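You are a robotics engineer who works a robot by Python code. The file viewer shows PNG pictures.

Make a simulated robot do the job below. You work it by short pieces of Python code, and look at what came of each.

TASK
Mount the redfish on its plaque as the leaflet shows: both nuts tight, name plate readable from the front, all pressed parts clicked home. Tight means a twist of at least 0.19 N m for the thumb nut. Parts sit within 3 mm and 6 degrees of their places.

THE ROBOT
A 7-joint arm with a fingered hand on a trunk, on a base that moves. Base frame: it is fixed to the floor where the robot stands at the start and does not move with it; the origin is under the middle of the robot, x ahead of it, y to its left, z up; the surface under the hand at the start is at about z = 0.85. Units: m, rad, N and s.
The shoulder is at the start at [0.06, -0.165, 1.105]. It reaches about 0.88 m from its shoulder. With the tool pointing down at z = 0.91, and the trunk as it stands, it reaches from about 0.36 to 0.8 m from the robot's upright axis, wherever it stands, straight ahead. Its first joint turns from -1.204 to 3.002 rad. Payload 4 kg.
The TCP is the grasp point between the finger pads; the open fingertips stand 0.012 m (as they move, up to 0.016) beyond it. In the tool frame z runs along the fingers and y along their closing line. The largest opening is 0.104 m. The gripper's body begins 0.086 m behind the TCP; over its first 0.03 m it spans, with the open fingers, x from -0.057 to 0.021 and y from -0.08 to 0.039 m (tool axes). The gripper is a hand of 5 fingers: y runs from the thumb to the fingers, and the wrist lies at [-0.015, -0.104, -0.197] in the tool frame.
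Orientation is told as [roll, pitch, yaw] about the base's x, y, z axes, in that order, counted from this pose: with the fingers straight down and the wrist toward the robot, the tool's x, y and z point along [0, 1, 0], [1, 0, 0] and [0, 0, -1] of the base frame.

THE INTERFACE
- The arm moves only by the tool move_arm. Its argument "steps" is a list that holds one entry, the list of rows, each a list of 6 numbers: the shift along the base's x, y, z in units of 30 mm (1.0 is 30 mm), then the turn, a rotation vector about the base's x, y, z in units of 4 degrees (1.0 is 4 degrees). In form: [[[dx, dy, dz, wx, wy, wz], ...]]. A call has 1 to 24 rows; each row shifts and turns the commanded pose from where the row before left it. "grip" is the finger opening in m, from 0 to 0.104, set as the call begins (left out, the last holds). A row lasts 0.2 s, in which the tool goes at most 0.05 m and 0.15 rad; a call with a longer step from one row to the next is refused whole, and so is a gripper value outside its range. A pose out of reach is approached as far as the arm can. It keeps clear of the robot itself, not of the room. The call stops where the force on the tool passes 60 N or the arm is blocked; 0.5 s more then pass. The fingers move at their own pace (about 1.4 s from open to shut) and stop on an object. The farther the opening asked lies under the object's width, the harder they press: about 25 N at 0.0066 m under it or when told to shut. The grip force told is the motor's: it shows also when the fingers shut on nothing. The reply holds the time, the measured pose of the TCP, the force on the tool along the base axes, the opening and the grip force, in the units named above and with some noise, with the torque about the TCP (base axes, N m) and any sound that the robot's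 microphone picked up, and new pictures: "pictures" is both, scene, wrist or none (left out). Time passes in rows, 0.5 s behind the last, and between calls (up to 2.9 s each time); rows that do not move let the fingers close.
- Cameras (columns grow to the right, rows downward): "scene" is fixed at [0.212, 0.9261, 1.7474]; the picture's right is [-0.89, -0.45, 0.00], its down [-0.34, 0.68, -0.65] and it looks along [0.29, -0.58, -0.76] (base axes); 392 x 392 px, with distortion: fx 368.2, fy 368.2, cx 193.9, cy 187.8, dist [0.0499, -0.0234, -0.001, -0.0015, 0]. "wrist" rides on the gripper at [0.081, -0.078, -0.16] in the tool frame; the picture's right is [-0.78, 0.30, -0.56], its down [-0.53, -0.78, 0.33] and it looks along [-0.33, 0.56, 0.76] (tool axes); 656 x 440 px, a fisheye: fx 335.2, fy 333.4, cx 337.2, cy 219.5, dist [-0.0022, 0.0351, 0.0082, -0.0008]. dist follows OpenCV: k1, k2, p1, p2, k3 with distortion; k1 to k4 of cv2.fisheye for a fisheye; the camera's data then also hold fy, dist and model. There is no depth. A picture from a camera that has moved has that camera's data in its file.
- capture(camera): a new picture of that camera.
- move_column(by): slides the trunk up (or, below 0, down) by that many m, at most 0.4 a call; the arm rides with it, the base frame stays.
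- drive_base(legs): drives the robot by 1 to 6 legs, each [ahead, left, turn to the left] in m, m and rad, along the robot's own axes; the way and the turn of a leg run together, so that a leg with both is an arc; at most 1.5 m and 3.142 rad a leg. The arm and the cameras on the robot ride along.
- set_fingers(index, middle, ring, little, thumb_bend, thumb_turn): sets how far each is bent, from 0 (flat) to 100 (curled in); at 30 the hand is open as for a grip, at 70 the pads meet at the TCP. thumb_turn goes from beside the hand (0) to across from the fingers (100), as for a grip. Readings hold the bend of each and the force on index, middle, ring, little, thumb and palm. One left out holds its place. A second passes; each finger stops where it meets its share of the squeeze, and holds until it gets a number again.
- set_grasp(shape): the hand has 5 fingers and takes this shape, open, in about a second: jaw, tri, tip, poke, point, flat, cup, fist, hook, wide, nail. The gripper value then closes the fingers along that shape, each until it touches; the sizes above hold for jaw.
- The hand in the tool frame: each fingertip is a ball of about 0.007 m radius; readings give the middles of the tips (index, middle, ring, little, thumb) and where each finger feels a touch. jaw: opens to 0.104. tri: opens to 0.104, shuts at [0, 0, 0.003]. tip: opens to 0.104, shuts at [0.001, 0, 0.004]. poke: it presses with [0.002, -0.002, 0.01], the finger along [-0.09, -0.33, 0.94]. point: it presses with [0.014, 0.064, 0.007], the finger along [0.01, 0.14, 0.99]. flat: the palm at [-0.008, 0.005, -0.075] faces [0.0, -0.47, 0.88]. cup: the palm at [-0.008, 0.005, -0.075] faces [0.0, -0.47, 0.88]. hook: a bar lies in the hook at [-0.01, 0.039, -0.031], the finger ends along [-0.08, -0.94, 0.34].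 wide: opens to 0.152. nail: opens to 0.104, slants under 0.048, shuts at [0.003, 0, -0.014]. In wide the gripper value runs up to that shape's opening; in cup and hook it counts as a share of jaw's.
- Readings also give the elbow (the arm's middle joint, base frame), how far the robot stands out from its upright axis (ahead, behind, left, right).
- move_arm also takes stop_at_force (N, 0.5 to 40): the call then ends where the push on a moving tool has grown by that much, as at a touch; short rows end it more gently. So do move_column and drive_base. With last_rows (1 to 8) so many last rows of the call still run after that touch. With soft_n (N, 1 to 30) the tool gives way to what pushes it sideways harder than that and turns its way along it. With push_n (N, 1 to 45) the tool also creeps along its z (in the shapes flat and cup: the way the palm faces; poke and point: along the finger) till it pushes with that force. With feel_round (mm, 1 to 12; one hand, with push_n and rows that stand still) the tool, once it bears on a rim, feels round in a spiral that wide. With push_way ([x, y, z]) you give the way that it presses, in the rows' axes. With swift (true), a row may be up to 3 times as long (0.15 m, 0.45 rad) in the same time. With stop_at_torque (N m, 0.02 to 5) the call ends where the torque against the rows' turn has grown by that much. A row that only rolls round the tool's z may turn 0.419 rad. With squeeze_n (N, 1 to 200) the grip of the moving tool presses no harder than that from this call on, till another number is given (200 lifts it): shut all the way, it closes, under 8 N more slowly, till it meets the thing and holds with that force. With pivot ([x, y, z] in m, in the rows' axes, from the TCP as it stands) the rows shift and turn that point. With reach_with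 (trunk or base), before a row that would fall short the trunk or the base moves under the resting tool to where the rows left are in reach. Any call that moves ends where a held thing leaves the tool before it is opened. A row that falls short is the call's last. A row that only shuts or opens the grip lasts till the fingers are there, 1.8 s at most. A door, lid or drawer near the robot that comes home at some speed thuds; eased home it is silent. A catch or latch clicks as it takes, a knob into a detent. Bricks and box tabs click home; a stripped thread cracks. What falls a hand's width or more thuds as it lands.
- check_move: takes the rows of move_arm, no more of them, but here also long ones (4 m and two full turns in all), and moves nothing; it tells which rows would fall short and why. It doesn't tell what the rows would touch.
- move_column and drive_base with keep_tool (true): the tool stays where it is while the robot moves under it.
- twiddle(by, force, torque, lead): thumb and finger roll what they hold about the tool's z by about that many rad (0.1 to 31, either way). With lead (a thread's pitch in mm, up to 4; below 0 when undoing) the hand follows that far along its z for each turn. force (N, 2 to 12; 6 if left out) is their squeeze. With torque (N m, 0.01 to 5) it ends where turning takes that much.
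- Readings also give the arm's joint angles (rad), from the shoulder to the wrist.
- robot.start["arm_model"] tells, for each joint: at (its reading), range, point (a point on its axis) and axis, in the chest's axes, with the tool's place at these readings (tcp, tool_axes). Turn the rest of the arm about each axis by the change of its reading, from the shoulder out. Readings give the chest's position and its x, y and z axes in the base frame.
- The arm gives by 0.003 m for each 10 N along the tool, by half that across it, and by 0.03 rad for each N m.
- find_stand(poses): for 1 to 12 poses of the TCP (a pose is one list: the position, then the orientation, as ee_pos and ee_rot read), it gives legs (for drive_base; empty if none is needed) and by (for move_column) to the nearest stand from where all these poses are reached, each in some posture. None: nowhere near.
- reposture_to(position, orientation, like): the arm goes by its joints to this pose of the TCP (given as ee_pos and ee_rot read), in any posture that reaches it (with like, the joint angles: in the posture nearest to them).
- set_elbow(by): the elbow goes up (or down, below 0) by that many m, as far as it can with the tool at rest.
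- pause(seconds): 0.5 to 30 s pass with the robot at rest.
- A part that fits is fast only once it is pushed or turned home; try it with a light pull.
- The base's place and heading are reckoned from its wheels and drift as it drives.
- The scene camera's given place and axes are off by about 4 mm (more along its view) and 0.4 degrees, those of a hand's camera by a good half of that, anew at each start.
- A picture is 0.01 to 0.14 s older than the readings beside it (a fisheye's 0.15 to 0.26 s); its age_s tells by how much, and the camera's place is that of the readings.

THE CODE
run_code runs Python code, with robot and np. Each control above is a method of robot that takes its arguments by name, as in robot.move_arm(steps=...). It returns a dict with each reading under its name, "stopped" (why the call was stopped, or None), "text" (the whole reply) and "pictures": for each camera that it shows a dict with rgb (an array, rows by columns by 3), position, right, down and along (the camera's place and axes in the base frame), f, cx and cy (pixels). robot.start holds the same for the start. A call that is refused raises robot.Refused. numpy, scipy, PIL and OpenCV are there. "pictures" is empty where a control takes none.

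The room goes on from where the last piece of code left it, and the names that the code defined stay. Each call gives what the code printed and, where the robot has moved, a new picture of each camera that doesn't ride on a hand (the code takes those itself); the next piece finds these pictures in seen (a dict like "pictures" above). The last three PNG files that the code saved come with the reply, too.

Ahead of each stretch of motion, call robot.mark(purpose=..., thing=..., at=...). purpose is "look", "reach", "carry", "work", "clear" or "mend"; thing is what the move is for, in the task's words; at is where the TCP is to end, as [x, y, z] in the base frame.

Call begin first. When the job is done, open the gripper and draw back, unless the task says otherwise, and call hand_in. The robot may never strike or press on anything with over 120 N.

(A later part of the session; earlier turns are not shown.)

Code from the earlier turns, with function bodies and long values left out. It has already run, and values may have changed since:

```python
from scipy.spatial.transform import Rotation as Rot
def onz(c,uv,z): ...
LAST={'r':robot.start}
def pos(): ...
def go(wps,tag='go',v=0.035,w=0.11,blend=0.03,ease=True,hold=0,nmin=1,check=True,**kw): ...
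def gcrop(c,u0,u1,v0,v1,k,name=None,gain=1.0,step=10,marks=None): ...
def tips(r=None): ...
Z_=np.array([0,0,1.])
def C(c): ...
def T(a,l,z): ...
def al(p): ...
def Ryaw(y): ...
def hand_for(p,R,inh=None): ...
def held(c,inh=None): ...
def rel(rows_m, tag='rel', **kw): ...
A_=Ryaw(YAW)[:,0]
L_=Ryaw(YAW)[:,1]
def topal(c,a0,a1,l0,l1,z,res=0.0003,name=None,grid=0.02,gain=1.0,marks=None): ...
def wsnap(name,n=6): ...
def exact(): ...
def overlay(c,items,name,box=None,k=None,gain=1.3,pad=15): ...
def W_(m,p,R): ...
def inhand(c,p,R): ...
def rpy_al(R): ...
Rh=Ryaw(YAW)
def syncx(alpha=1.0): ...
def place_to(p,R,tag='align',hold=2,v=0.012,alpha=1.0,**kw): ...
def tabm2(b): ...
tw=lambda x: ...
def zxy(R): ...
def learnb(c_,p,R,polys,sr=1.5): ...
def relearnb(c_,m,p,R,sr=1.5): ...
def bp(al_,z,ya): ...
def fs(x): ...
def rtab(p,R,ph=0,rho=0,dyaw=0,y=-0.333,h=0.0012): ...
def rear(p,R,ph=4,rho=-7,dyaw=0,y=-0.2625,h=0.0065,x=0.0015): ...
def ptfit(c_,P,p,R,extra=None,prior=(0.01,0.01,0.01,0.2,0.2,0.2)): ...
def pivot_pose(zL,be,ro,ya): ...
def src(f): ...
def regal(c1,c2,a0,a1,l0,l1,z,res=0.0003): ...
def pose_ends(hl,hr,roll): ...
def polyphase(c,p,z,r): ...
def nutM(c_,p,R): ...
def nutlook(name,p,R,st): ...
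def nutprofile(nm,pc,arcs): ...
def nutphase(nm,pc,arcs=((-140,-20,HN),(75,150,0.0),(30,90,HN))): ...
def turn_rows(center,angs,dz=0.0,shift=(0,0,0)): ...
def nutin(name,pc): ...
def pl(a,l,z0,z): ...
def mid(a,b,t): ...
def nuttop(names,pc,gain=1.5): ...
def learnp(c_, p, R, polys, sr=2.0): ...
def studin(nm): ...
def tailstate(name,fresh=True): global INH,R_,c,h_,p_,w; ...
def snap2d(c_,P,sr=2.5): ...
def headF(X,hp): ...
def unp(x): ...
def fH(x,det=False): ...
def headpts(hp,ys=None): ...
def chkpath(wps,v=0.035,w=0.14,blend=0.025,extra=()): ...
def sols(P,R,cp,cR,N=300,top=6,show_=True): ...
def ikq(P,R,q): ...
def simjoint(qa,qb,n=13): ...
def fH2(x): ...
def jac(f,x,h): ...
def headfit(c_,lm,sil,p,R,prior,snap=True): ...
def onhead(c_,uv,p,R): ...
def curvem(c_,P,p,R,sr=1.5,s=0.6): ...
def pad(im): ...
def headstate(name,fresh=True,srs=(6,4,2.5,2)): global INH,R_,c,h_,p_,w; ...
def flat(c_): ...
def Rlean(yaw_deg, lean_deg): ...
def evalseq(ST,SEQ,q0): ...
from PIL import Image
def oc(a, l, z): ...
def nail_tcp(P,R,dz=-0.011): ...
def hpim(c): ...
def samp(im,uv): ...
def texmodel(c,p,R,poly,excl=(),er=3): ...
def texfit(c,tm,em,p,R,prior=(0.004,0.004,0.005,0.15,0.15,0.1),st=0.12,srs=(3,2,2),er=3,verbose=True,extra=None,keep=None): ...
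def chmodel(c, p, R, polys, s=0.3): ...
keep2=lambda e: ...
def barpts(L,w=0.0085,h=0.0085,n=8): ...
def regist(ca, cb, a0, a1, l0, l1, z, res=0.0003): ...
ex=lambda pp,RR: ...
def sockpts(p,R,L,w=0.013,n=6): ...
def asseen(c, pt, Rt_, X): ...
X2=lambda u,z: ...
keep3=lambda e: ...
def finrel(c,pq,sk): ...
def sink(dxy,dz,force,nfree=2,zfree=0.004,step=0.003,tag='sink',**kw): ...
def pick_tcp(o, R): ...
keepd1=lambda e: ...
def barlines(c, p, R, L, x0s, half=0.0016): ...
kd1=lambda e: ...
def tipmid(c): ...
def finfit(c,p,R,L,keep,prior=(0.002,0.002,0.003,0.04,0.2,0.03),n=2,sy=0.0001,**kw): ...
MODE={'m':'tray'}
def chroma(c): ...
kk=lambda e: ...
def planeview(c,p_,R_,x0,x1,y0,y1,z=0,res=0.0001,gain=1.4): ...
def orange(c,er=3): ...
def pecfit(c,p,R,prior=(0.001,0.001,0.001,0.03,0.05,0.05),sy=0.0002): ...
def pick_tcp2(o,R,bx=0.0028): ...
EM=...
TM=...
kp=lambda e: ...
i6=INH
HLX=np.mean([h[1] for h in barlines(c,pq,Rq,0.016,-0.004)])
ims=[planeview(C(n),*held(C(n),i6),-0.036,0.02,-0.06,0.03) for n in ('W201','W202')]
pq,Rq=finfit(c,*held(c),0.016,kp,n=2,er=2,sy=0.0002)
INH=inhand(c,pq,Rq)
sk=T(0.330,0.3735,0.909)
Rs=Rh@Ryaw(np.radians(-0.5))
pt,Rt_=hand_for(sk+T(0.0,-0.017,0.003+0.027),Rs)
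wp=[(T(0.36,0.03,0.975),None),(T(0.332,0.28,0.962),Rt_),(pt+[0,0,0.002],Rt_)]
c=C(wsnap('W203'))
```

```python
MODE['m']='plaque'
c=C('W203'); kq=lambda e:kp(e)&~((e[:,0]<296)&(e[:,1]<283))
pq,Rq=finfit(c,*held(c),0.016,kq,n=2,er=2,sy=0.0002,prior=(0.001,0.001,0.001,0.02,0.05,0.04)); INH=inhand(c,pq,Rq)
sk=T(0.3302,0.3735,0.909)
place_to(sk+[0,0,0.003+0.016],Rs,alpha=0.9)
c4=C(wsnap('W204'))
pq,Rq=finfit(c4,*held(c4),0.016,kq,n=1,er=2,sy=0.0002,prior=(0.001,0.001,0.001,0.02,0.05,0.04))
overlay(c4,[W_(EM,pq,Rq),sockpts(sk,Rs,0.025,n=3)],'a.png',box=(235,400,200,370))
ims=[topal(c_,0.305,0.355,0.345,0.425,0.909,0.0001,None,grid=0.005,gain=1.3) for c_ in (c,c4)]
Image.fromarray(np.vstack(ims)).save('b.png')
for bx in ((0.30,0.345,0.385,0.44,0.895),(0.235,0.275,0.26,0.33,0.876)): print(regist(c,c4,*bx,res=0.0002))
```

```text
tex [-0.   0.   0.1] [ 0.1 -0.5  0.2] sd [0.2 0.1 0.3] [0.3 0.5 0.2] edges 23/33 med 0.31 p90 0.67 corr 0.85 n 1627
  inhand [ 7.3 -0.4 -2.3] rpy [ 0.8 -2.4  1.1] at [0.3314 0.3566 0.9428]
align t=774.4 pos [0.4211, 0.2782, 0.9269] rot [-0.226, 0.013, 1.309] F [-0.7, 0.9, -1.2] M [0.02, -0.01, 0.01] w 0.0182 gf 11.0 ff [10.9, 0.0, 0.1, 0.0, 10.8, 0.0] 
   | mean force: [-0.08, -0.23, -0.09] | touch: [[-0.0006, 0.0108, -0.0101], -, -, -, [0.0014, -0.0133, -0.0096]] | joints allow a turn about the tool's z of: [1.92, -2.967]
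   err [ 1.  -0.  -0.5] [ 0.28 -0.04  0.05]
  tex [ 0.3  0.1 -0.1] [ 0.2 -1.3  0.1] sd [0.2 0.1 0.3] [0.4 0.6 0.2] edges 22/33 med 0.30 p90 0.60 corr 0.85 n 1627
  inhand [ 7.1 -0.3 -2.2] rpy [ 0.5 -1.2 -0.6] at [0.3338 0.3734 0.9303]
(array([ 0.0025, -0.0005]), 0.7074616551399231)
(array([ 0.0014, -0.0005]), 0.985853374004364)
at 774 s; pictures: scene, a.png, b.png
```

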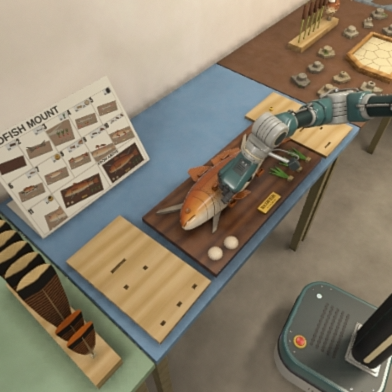

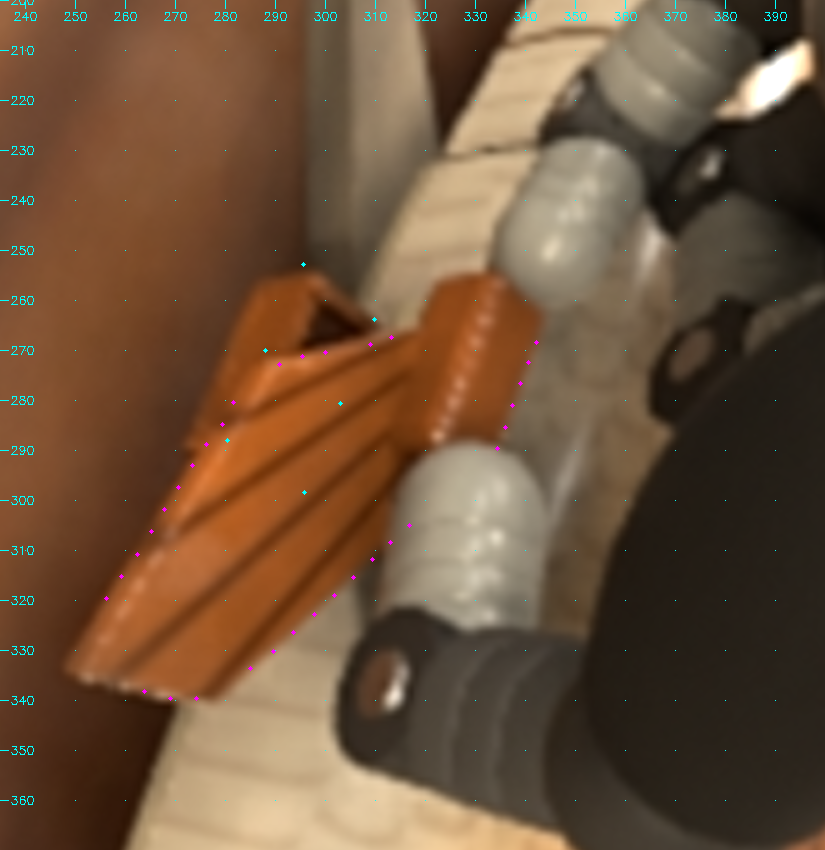

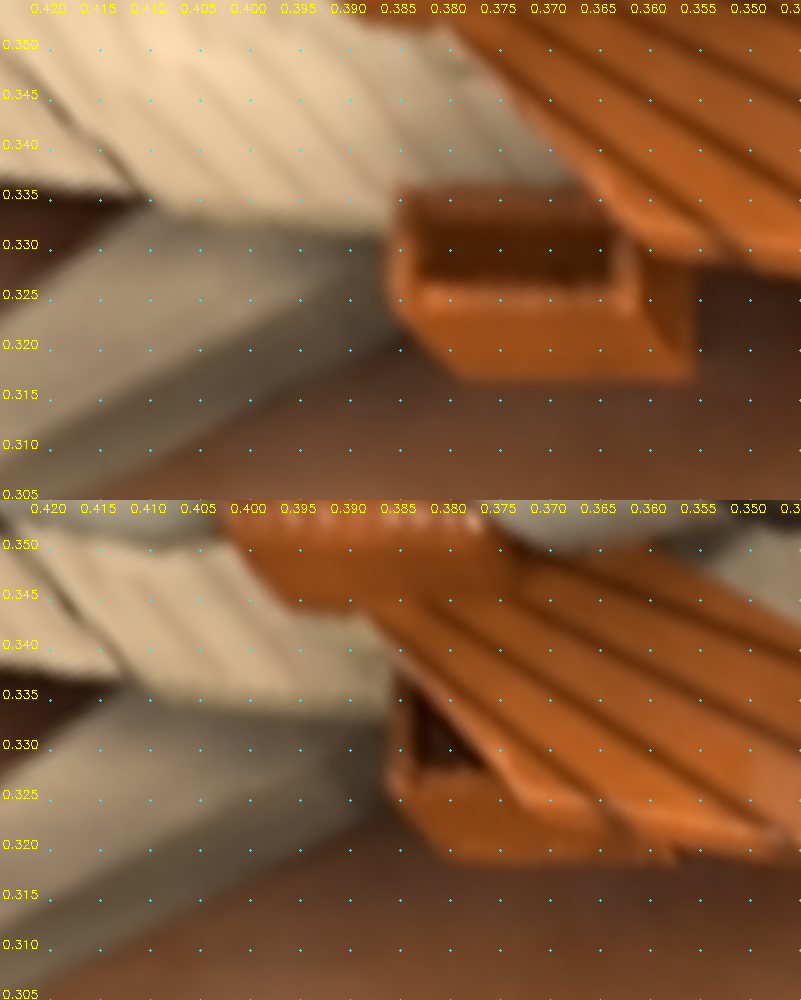

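```python
sk=T(0.3317,0.3737,0.909)
robot.mark(purpose='work',thing='pelvic fin',at=[float(x) for x in sk+T(0.007,0,0)])
d=T(-0.0019,0.0003,-0.004); w=L_*np.radians(-1.0)
r=rel([tuple(np.r_[d/2,w/2])]*2+[(0,0,-0.003)]*7,tag='sink',stop_at_force=5)
c5=C(wsnap('W205')); pq,Rq=finfit(c5,*held(c5),0.016,kq,n=2,er=2,sy=0.001,prior=(0.002,0.001,0.003,0.02,0.08,0.04))
overlay(c5,[W_(EM,pq,Rq),sockpts(sk,Rs,0.025,n=3)],'a.png',box=(235,420,190,370))
for bx in ((0.235,0.275,0.26,0.33,0.876),): print(regist(c4,c5,*bx,res=0.0002))
```

```text
sink t=776.7 pos [0.4176, 0.279, 0.9109] rot [-0.242, 0.018, 1.308] F [1.0, -2.3, 0.9] M [0.0, -0.03, 0.0] w 0.0182 gf 11.3 ff [9.9, 0.1, 0.1, 0.1, 12.1, 0.0] STOP:stopped in row 9: the force on the tool changed by as much as was asked; the commanded pose now lies on the row's line, as far along as the tool got
   | touch: [[-0.0002, 0.011, -0.0103], -, -, -, [0.0007, -0.0133, -0.0095]] | joints allow a turn about the tool's z of: [2.094, -3.142] | heard: snap | stopped in row 9: the force on the tool changed by as much as was asked; the commanded pose now lies on the row's line, as far along as the tool got
  tex [ 0.  0. -0.] [-0.1 -0.2  0. ] sd [0.3 0.2 0.3] [0.3 0.6 0.2] edges 22/33 med 0.15 p90 0.60 corr 0.84 n 1640
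  inhand [ 6.9 -0.4 -2.1] rpy [ 0.  -2.4 -0.1] at [0.3308 0.3732 0.9131]
(array([-0.0014, -0.0002]), 0.9864374399185181)
at 777 s; pictures: scene, a.png
```

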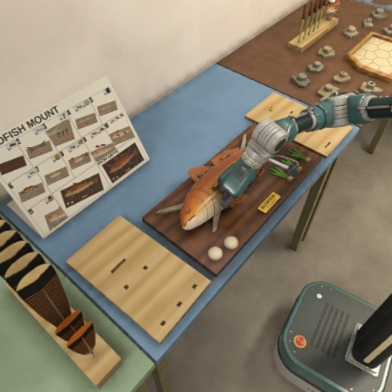

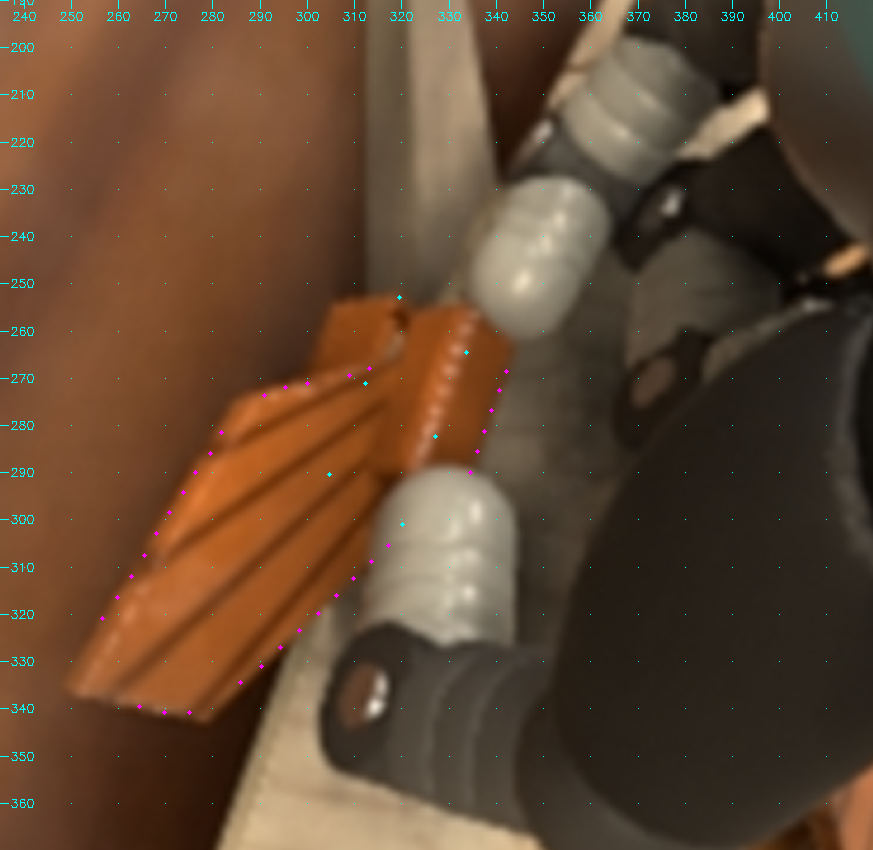

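```python
r=rel([(0,0,-0.0015)]*6,tag='press',stop_at_force=10)
r=rel([(0,0,0.0012)]*5,tag='pull',stop_at_force=3)
c6=C(wsnap('W206'))
ims=[gcrop(c_,240,360,235,350,6,None,gain=1.4) for c_ in (c5,c6)]
Image.fromarray(np.hstack(ims)).save('b.png')
im=[topal(C(n),0.395,0.455,-0.11,-0.035,0.8765,0.0001,None,grid=0.005,gain=1.1) for n in ('W202','W199')]+[topal(C(n),0.315,0.375,0.185,0.26,0.909,0.0001,None,grid=0.005,gain=1.4) for n in ('W181','W184')]
Image.fromarray(np.vstack([np.hstack([i[:600,:750] for i in im[:2]]),np.hstack([i[:600,:750] for i in im[2:]])])).save('a.png')
```

```text
press t=778.3 pos [0.4175, 0.279, 0.9106] rot [-0.244, 0.01, 1.307] F [-0.1, -3.8, 1.4] M [0.0, 0.02, 0.02] w 0.0185 gf 11.3 ff [9.9, 0.0, 0.0, 0.3, 13.5, 0.0] STOP:stopped in row 5: the force on the tool changed by as much as was asked; the commanded pose now lies on the row's line, as far along as the tool got
   | touch: [[0.0001, 0.012, -0.0101], -, -, -, [0.0002, -0.0127, -0.0102]] | joints allow a turn about the tool's z of: [2.094, -3.142] | stopped in row 5: the force on the tool changed by as much as was asked; the commanded pose now lies on the row's line, as far along as the tool got
pull t=779.5 pos [0.4175, 0.2791, 0.9109] rot [-0.244, 0.022, 1.306] F [-0.7, -2.6, 1.0] M [0.02, -0.01, 0.01] w 0.0177 gf 11.4 ff [10.0, 0.0, 0.1, 0.2, 13.0, 0.0] STOP:stopped in row 4: the force on the tool changed by as much as was asked; the commanded pose now lies on the row's line, as far along as the tool got
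   | touch: [[-0.0005, 0.0112, -0.0102], -, -, -, [-0.0003, -0.0132, -0.0097]] | joints allow a turn about the tool's z of: [2.094, -2.967] | stopped in row 4: the force on the tool changed by as much as was asked; the commanded pose now lies on the row's line, as far along as the tool got
at 780 s; pictures: scene, b.png, a.png
```

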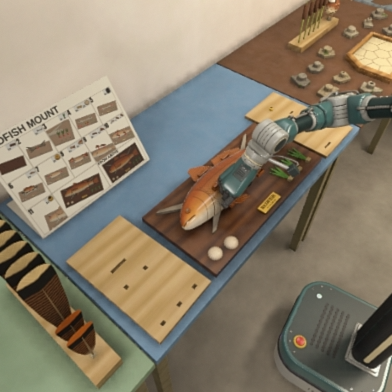

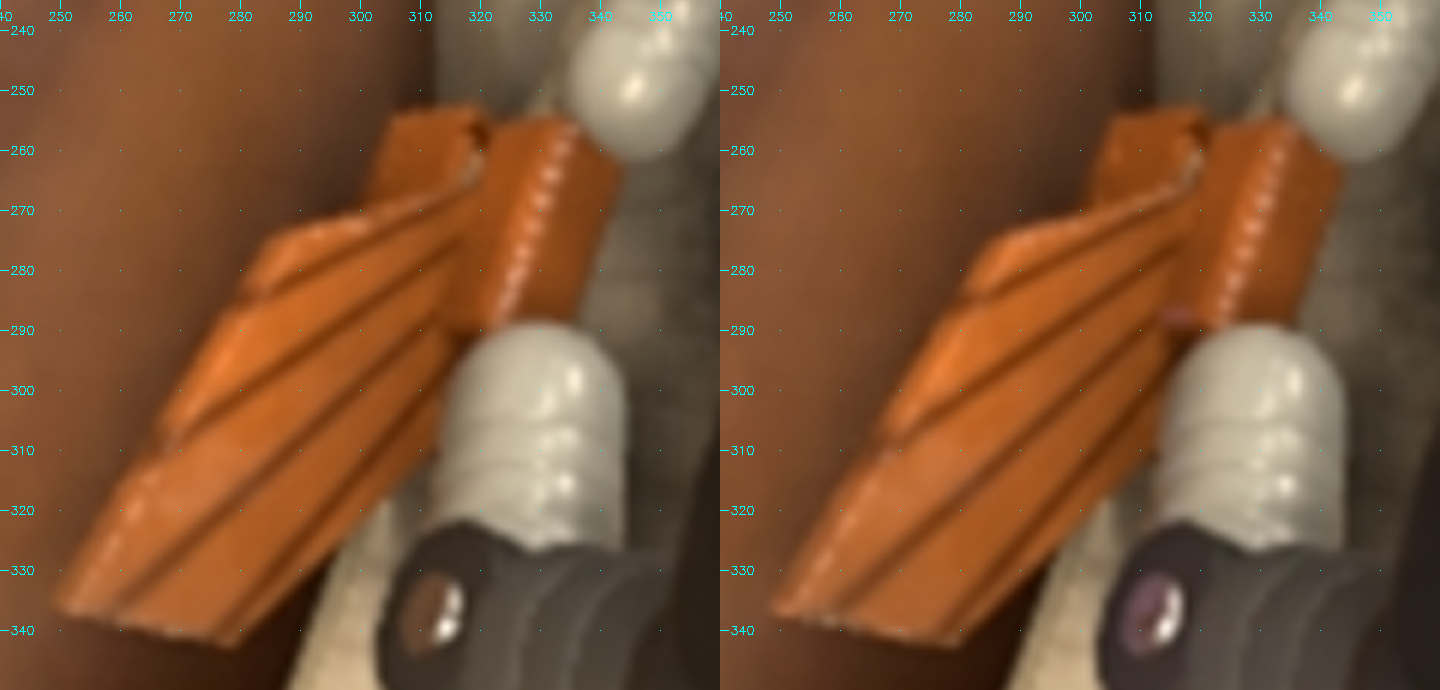

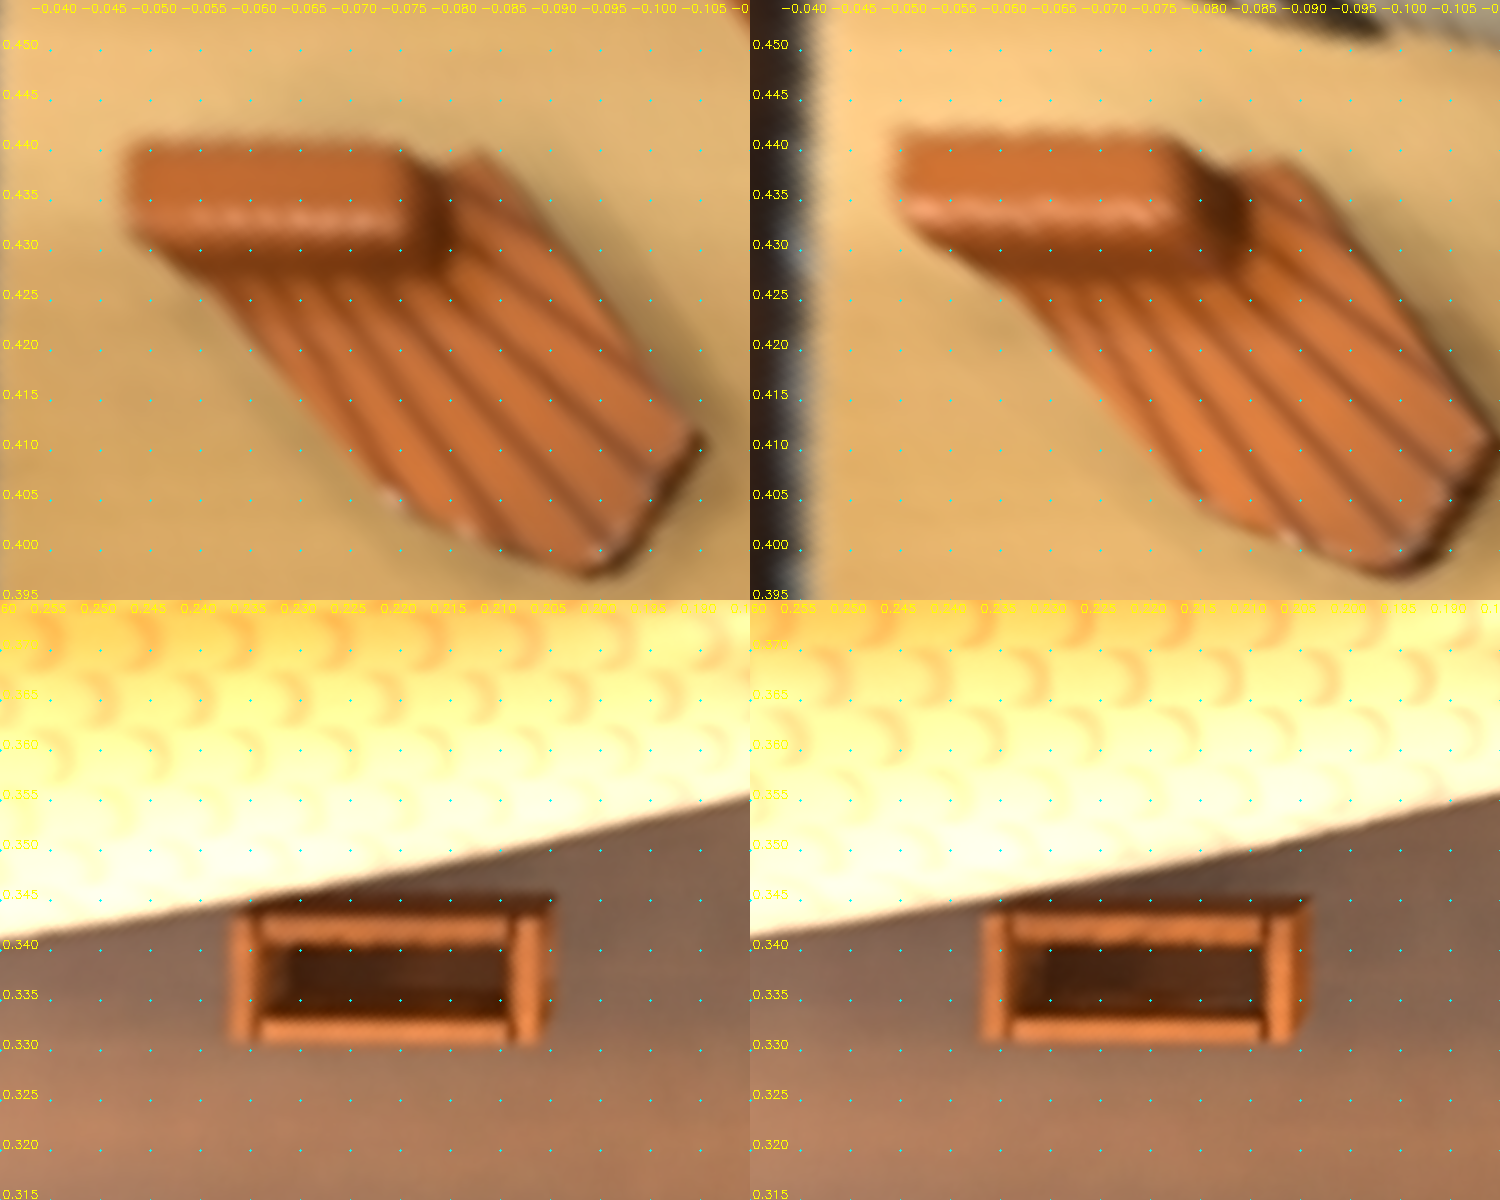

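```python
print('tail tip',al(onz(C('W176'),(344,159),0.905)),al(onz(C('W176'),(375,178),0.905)),al(onz(C('W176'),(375,178),0.915)))
p=pos()
robot.mark(purpose='clear',thing='pelvic fin',at=[float(x) for x in p+[0,0,0.04]])
r=rel([(0,0,0)]*2,tag='open',grip=0.038); p=syncx(1.0).copy()
c7_=C(wsnap('W207')); gcrop(c7_,240,360,235,350,8,'c.png',gain=1.4)
Rd=Rlean(89.5,-14); o1=T(0.4373,-0.0625,0.868); tp=pick_tcp2(o1,Rd); print(al(tp))
robot.mark(purpose='reach',thing='anal fin',at=[float(x) for x in tp])
wp=[(p+T(-0.004,0,0.045),None),(T(0.36,0.12,0.985),Rd),(T(0.435,-0.055,0.965),Rd),(tp+[0,0,0.05],Rd),(tp+[0,0,0.021],Rd)]
print(chkpath(wp,v=0.038))
go(wp,tag='to anal',v=0.038,w=0.1,hold=2,blend=0.02)
c=C(wsnap('W208'))
gcrop(c,230,380,200,370,6,'a.png',gain=1.3)
topal(c,0.39,0.46,-0.12,-0.02,0.8765,0.0001,'b.png',grid=0.005,gain=1.3,marks=tips()[[0,4]])
print(al(tips())[[0,4]], al(exact()[0]))
```

```text
tail tip [0.3448 0.0272 0.905 ] [0.3759 0.0258 0.905 ] [0.3724 0.0161 0.915 ]
open t=781.3 pos [0.4175, 0.2805, 0.9107] rot [-0.243, 0.021, 1.306] F [-1.7, -1.4, 0.2] M [0.01, -0.11, 0.0] w 0.0373 gf 0.0 ff [0.1, 0.0, 0.0, 1.9, 0.0, 0.0] 
   | mean force: [-0.4, -1.45, 0.75] | touch: [-, -, -, [-0.0513, 0.0169, -0.0419], -] | joints allow a turn about the tool's z of: [2.094, -2.967]
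[ 0.4435 -0.0617  0.8641]
(17, 'every row is in reach')
to anal t=785.9 pos [0.4156, -0.1687, 0.8862] rot [-0.245, -0.001, 1.315] F [0.2, -0.3, 0.4] M [-0.01, 0.01, -0.01] w 0.0373 gf 0.1 ff [0.0, 0.0, 0.0, 0.0, 0.0, 0.1] 
   | mean force: [0.2, -0.25, 0.26] | joints allow a turn about the tool's z of: [0.698, -2.094]
   err [1.3 1.2 1.1] [-0.07 -0.02  0.2 ]
[[ 0.4386 -0.035   0.899 ]
 [ 0.4397 -0.088   0.9003]] [ 0.4446 -0.0615  0.8863]
at 786 s; pictures: scene, c.png, a.png, b.png
```

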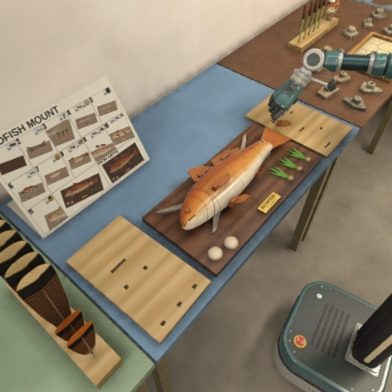

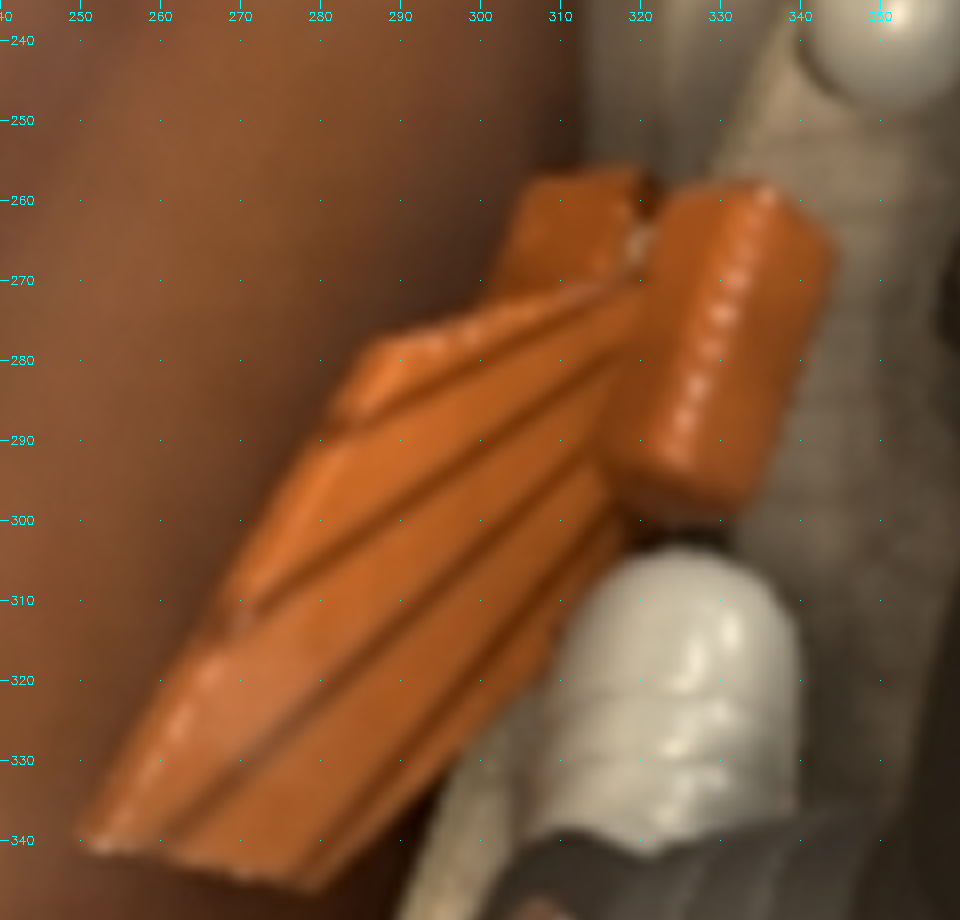

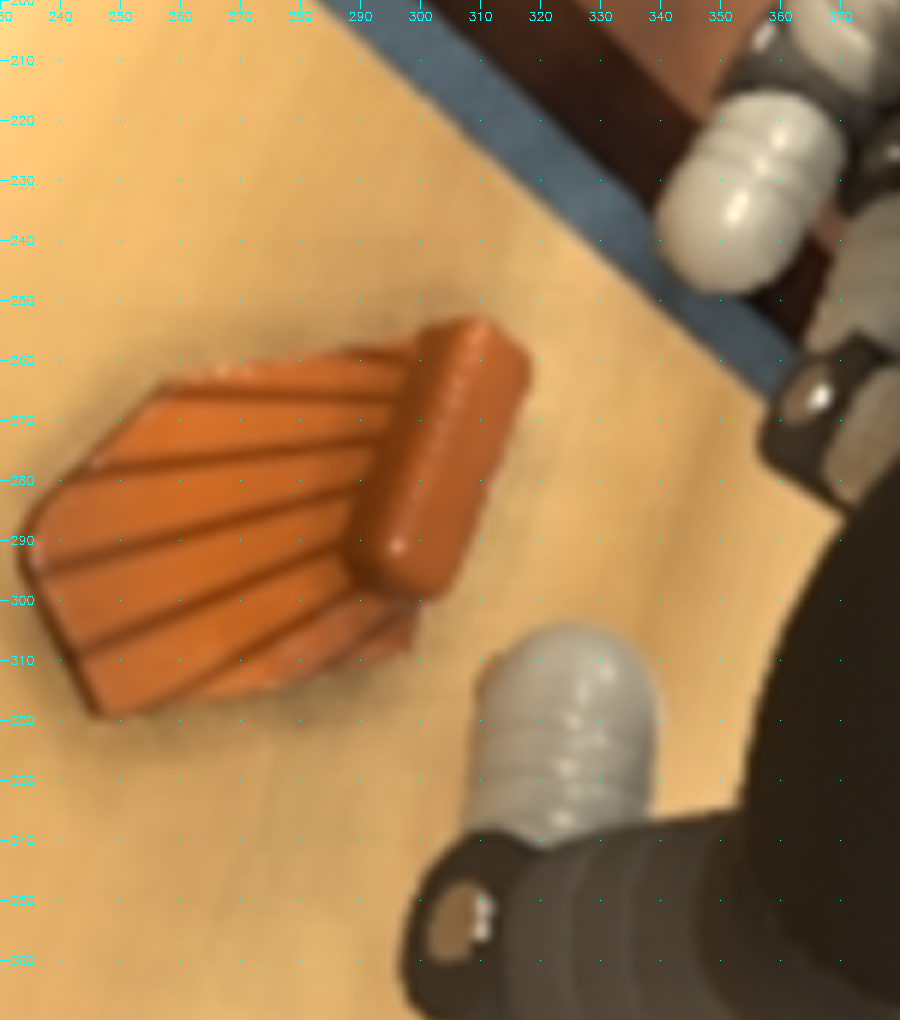

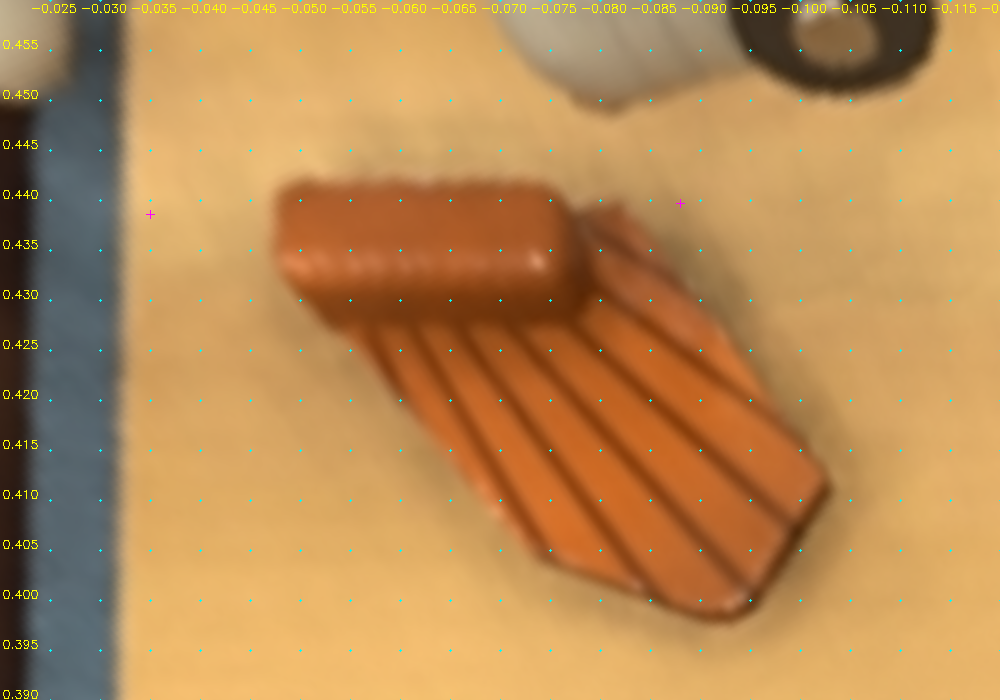

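```python
MODE['m']='tray'
c=C('W208'); o1=T(0.4381,-0.0612,0.868); Ro=Rh@Ryaw(np.radians(-0.2))
EM=chmodel(c,o1,Ro,[([(296,257),(259,263)],0,8),([(256,265),(236,283)],-0.002,6),([(233.5,294),(244,317)],-0.002,6),([(250,319.5),(276,314.5)],0,5),([(280,313.5),(297,309)],0,3),([(318,265),(305,297)],0.0075,7)])
TM=texmodel(c,o1,Ro,[(298,256),(257,263),(232,288),(245,320),(299,309)],[[(299,252),(321,258),(305,302),(285,294)]],er=2)
overlay(c,[W_(EM,o1,Ro),W_(TM,o1,Ro)[::5],barpts(0.029,w=0.01,n=4)@Ro.T+o1],'b.png')
r=sink((-0.0005,0.0007),0.0245,2,step=0.0035)
c=C(wsnap('W209'))
kp=lambda e:~((e[:,0]>300)&(e[:,1]>294))
pq,Rq=texfit(c,TM,EM,o1,Ro,prior=(0.003,0.003,0.002,0.01,0.01,0.03),srs=(4,3,2),er=2,keep=kp); INH=inhand(c,pq,Rq); print((INH[0]*1e3).round(1),rpy_al(Rq),al(pq))
overlay(c,[W_(EM,pq,Rq),barpts(0.029,w=0.01,n=4)@Rq.T+pq,tips()[[0,4]]],'a.png',box=(240,380,220,370)); print(al(tips())[[0,4]],al(exact()[0]))
```

```text
sink t=787.9 pos [0.4129, -0.1692, 0.8624] rot [-0.243, -0.003, 1.315] F [0.0, -0.2, 0.3] M [-0.05, 0.03, 0.02] w 0.0373 gf 0.0 ff [0.0, 0.0, 0.1, 0.0, 0.8, 0.0] 
   | touch: [-, -, -, -, [0.0068, -0.0217, -0.0081]] | joints allow a turn about the tool's z of: [0.698, -2.094]
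  tex [-1.  -0.1 -1.6] [-0.  -0.2 -0. ] sd [0.2 0.2 0.2] [0.3 0.3 0.1] edges 30/35 med 0.11 p90 0.50 corr 0.97 n 2162
[ 7.  -0.5 -3.1] [-0.  -0.2 -0.2] [ 0.4371 -0.0613  0.8664]
[[ 0.4362 -0.0361  0.8752]
 [ 0.4372 -0.0892  0.8764]] [ 0.4427 -0.0609  0.8633]
at 788 s; pictures: scene, b.png, a.png
```

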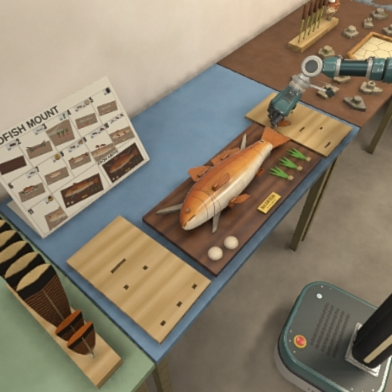

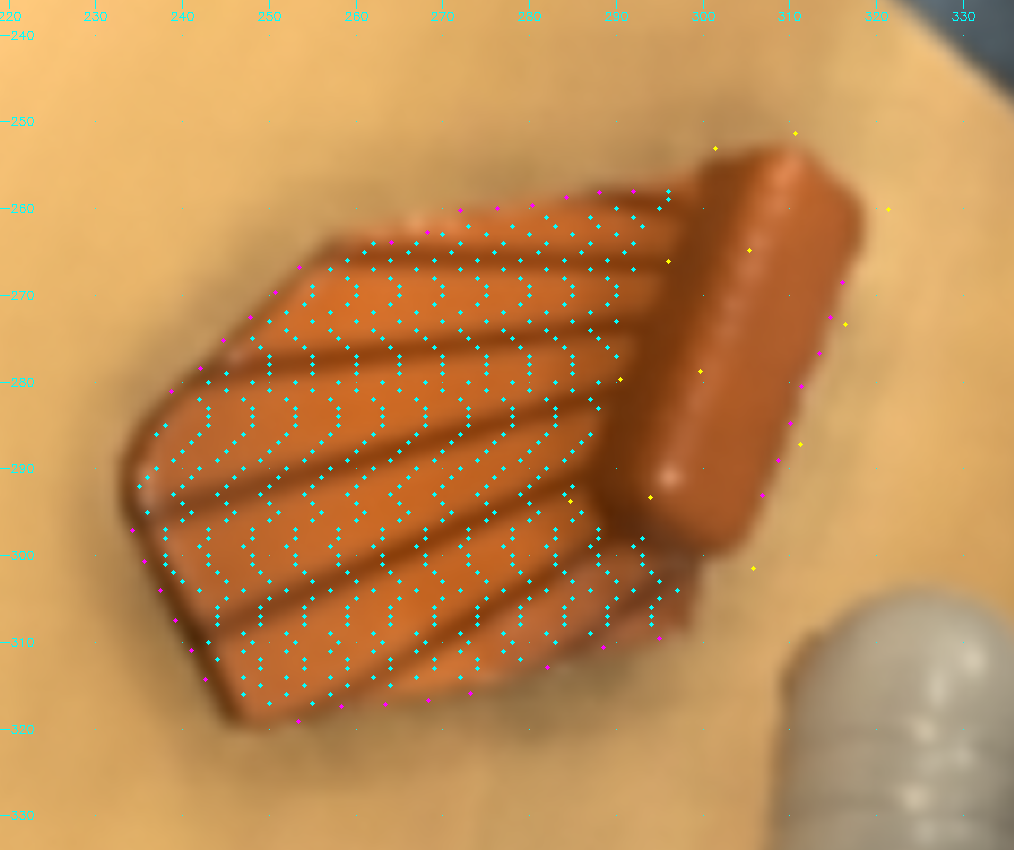

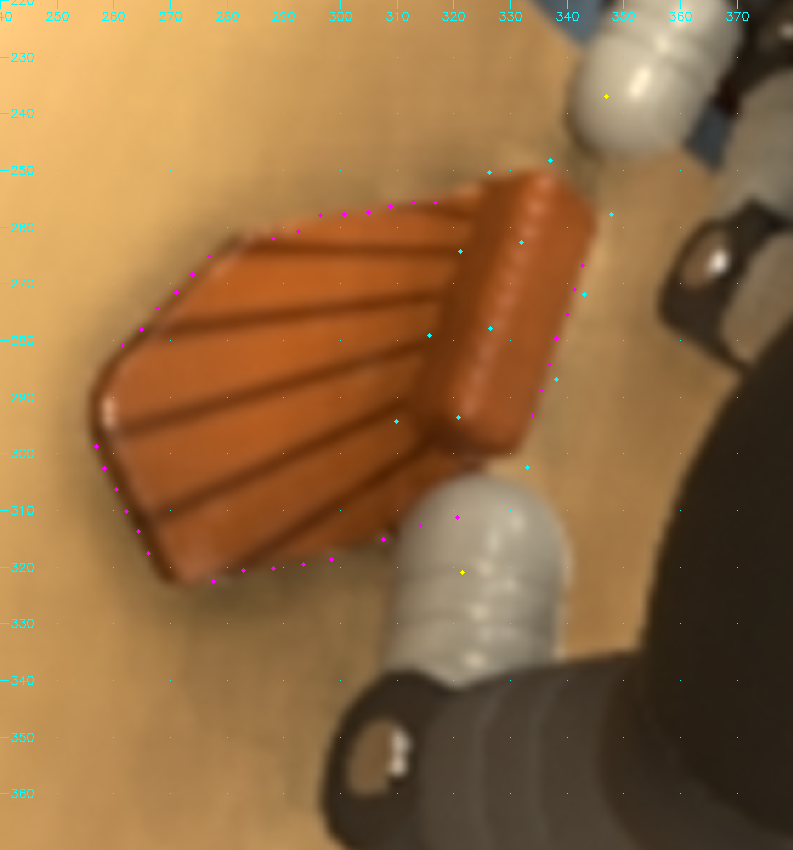

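```python
r=rel([[0]*6],tag='pinch',grip=0,squeeze_n=11)
c=C(wsnap('W210'))
pq,Rq=texfit(c,TM,EM,pq,Rq,prior=(0.002,0.002,0.001,0.03,0.03,0.03),srs=(4,3,2),er=2,keep=kp); INH=inhand(c,pq,Rq); i6=INH; print((INH[0]*1e3).round(1),rpy_al(Rq),al(pq))
YREF=INH[0][1]-tipmid(c)[1]; HLX=np.mean([h[1] for h in barlines(c,pq,Rq,0.022,-0.004)]); print(HLX)
ff=LAST['r']['finger forces']; assert 0.02<LAST['r']['gripper_width']<0.03 and ff[0]>7 and ff[4]>7
robot.mark(purpose='carry',thing='anal fin',at=[float(x) for x in T(0.343,0.2215,0.909)])
syncx(0.5)
r=rel([(0,0,0.003),(0,0,0.005),(0,0,0.007),(0,0,0.011)]+[tuple(-0.002*A_+0.0*L_+0.022*Z_),tuple(-0.006*A_+0.004*L_+0.024*Z_),tuple(-0.007*A_+0.008*L_+0.014*Z_),(0,0,0)],tag='lift')
c=C(wsnap('W211'))
ims=[planeview(C(n),*held(C(n),i6),-0.038,0.018,-0.05,0.035) for n in ('W210','W211')]
Image.fromarray(np.vstack(ims)).save('a.png')
topal(c,0.41,0.46,-0.10,-0.03,0.864,0.0001,'b.png',grid=0.005,gain=1.2)
print(LAST['r']['fingertips'][0::4])
```

```text
pinch t=789.4 pos [0.4129, -0.1692, 0.8628] rot [-0.243, -0.004, 1.314] F [0.5, -1.7, 2.3] M [0.03, -0.05, -0.01] w 0.0252 gf 11.2 ff [10.9, 0.0, 0.1, 0.0, 11.1, 0.1] 
   | mean force: [0.1, -0.16, 1.53] | touch: [[0.0021, 0.0142, -0.0097], -, -, -, [0.0, -0.0156, -0.0105]] | joints allow a turn about the tool's z of: [0.698, -2.094]
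  tex [ 0.7 -0.2  1.9] [-0.4 -0.3  0.3] sd [0.2 0.2 0.2] [0.3 0.5 0.1] edges 27/35 med 0.09 p90 0.30 corr 0.97 n 2099
[ 6.  -0.7 -4.3] [-0.4 -0.5  0.1] [ 0.4378 -0.0615  0.8683]
-0.003999999999999996
lift t=791.4 pos [0.4035, -0.1564, 0.9454] rot [-0.243, -0.004, 1.314] F [-0.8, -0.8, -0.5] M [0.03, -0.03, 0.02] w 0.0248 gf 10.8 ff [10.6, 0.1, 0.0, 0.0, 10.1, 0.0] 
   | touch: [[0.0027, 0.015, -0.0115], -, -, -, [0.0, -0.0153, -0.0102]] | joints allow a turn about the tool's z of: [0.698, -2.269]
[[0.0042, 0.0189, -0.0142], [0.0015, -0.0206, -0.0147]]
at 791 s; pictures: scene, a.png, b.png
```

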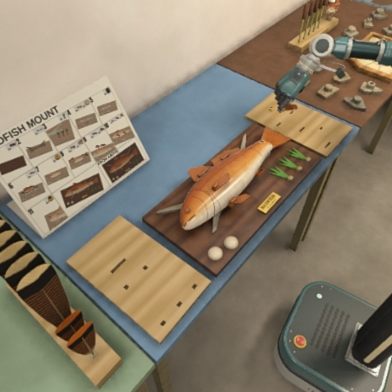

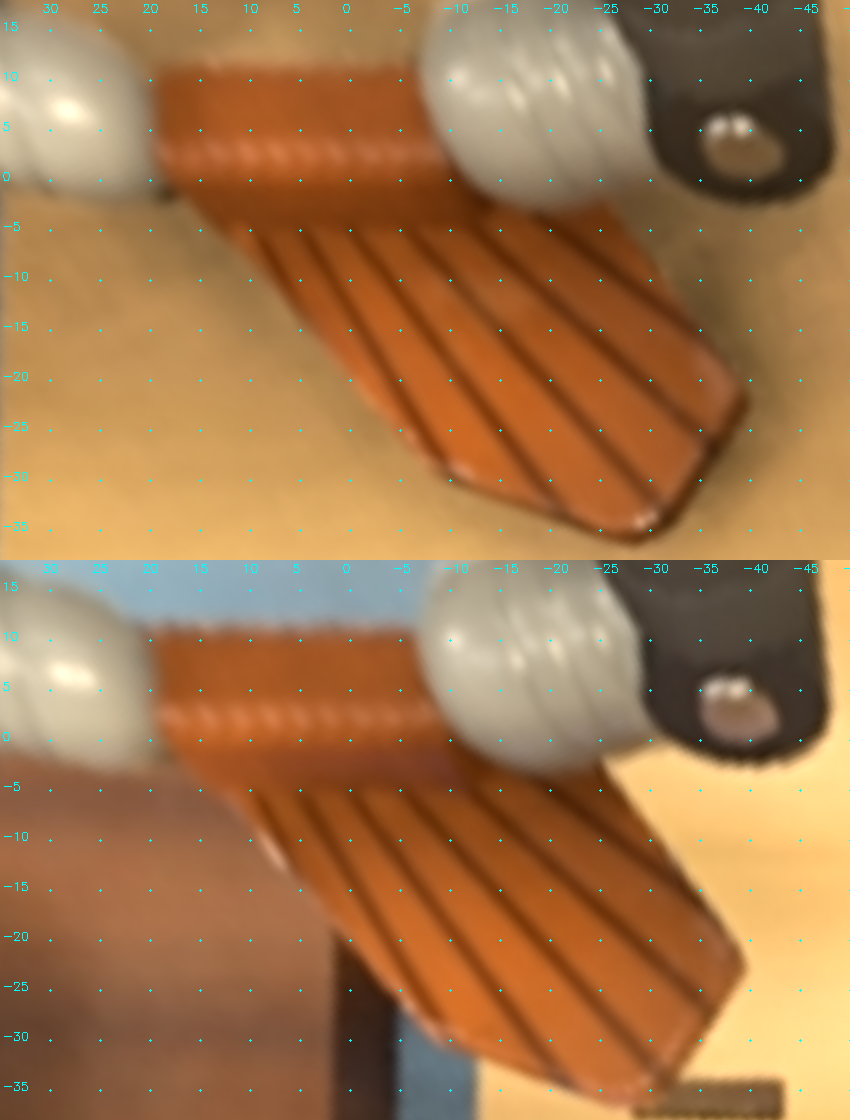

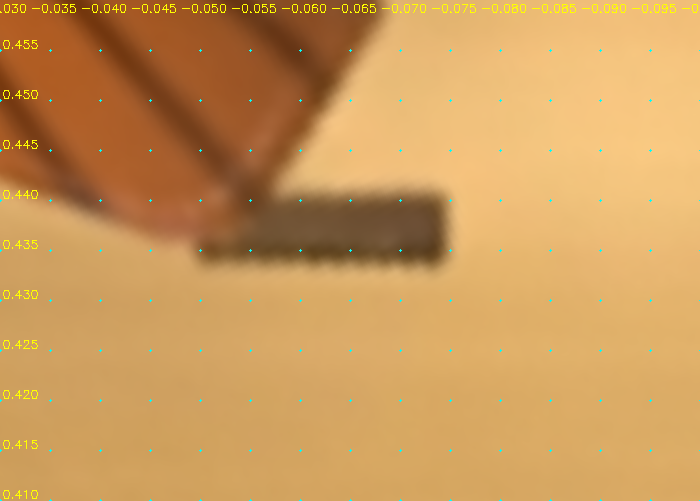

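```python
c=C('W211'); INH=i6
sk=T(0.337,0.2215,0.909); Rs=Rh@Ryaw(np.radians(-0.3))
pt,Rt_=hand_for(sk+T(0.0,-0.024,0.003+0.028),Rs); print(al(pt),Rot.from_matrix(Rt_@Rlean(90,0).T).as_rotvec()@Rh*57.3)
syncx(0.5)
wp=[(T(0.39,0.03,0.97),None),(T(0.345,0.15,0.958),Rt_),(pt+[0,0,0.001],Rt_)]
print(chkpath(wp,v=0.035))
go(wp,tag='carry anal',v=0.032,w=0.08,hold=2,blend=0.03)
c=C(wsnap('W212'))
MODE['m']='plaque'; kq=lambda e:kp(e)&~((e[:,0]<310)&(e[:,1]<268))
pq,Rq=finfit(c,*held(c),0.022,kq,n=1,er=2,sy=0.0002,prior=(0.0007,0.001,0.0005,0.02,0.03,0.04))
overlay(c,[W_(EM,pq,Rq),sockpts(sk,Rs,0.031,n=3)],'a.png',box=(235,380,190,360))
topal(c,0.31,0.36,0.19,0.26,0.909,0.0001,'b.png',grid=0.005,gain=1.3)
```

```text
[0.3438 0.1981 0.9372] [  0.6533 -13.3787  -0.9717]
(10, 'every row is in reach')
carry anal t=794.2 pos [0.3807, 0.1091, 0.9382] rot [-0.238, -0.019, 1.305] F [-0.2, 0.1, 0.0] M [0.03, 0.03, 0.01] w 0.0247 gf 10.5 ff [10.5, 0.0, 0.0, 0.0, 10.1, 0.0] 
   | mean force: [0.29, 0.12, 0.09] | touch: [[0.0005, 0.0153, -0.0117], -, -, -, [-0.0005, -0.0152, -0.0112]] | joints allow a turn about the tool's z of: [2.443, -3.316]
   err [-1.5  2.5 -0. ] [ 0.25 -0.34  0.02]
  tex [-0.3  0.1 -0.2] [-0.  -0.3 -0.3] sd [0.2 0.1 0.2] [0.3 0.4 0.1] edges 23/35 med 0.28 p90 0.73 corr 0.92 n 1918
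  inhand [ 6.3 -0.6 -4.2] rpy [ 0.4 -0.3 -0.8] at [0.337  0.1989 0.9436]
at 794 s; pictures: scene, a.png, b.png
```

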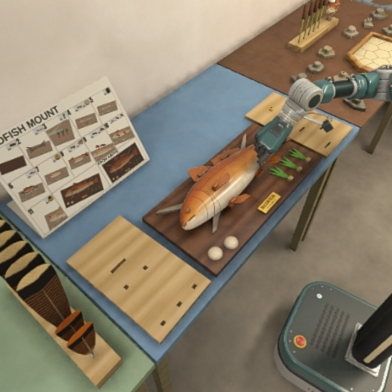

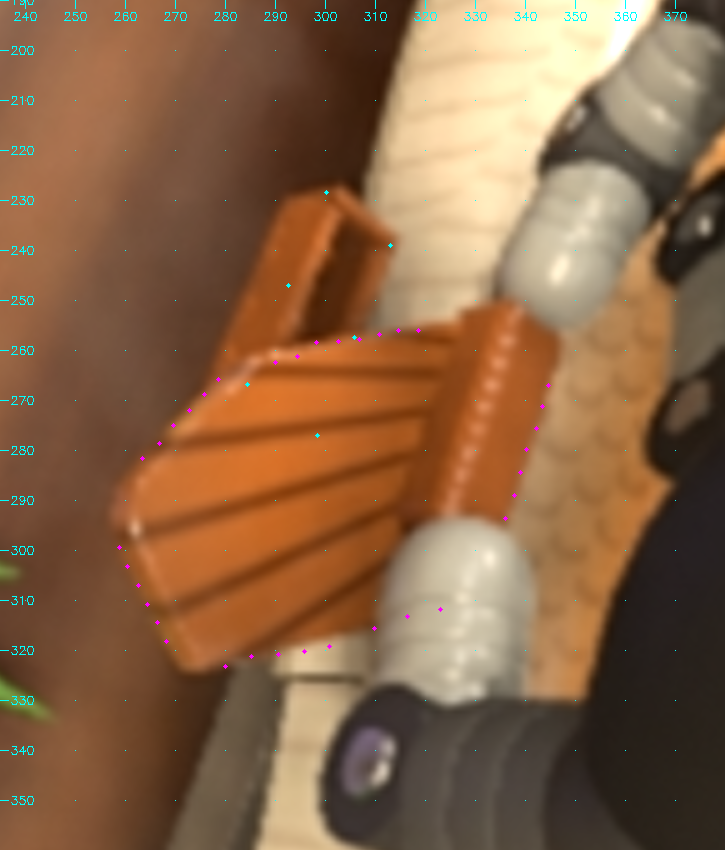

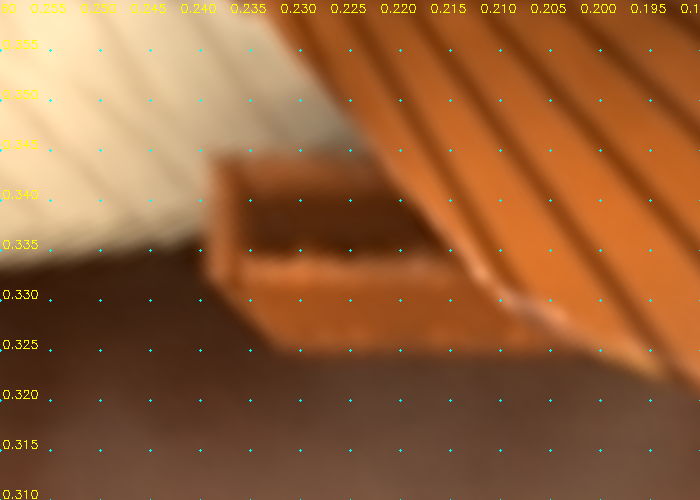

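```python
INH=inhand(c,pq,Rq); sk=T(0.3377,0.2238,0.909)
place_to(sk+T(-0.001,0,0.003+0.015),Rs,alpha=0.9)
c4=C(wsnap('W213'))
pq,Rq=finfit(c4,*held(c4),0.022,kq,n=1,er=2,sy=0.0002,prior=(0.0007,0.001,0.0005,0.02,0.03,0.04))
overlay(c4,[W_(EM,pq,Rq),sockpts(sk,Rs,0.031,n=3)],'a.png',box=(235,400,200,370))
ims=[topal(c_,0.31,0.36,0.20,0.28,0.909,0.0001,None,grid=0.005,gain=1.3) for c_ in (c,c4)]
Image.fromarray(np.vstack(ims)).save('b.png')
for bx in ((0.235,0.275,0.26,0.33,0.876),(0.295,0.335,0.31,0.39,0.911),(0.25,0.33,0.12,0.17,0.876)): print(regist(c,c4,*bx,res=0.0002))
```

```text
align t=795.7 pos [0.3888, 0.1328, 0.9234] rot [-0.23, -0.013, 1.31] F [0.3, 0.2, 0.5] M [0.01, 0.03, -0.03] w 0.0247 gf 11.1 ff [10.5, 0.0, 0.0, 0.1, 10.1, 0.1] 
   | mean force: [0.01, 0.3, -0.01] | touch: [[0.001, 0.0141, -0.0113], -, -, -, [-0.0001, -0.0143, -0.0105]] | joints allow a turn about the tool's z of: [2.443, -3.316]
   err [ 0.1  0.8 -0.9] [-0.06 -0.07 -0.02]
  tex [0.1 0.1 0.1] [-0.1 -0.6 -0.1] sd [0.2 0.1 0.2] [0.3 0.5 0.1] edges 21/35 med 0.18 p90 0.59 corr 0.93 n 1940
  inhand [ 6.2 -0.6 -4.3] rpy [-0.2 -0.6 -0.5] at [0.3387 0.2232 0.9283]
(array([ 0.0007, -0.0027]), 0.9775895476341248)
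(array([ 0.0002, -0.0036]), 0.8924022316932678)
(array([ 0.0001, -0.0024]), 0.9613633155822754)
at 796 s; pictures: scene, a.png, b.png
```

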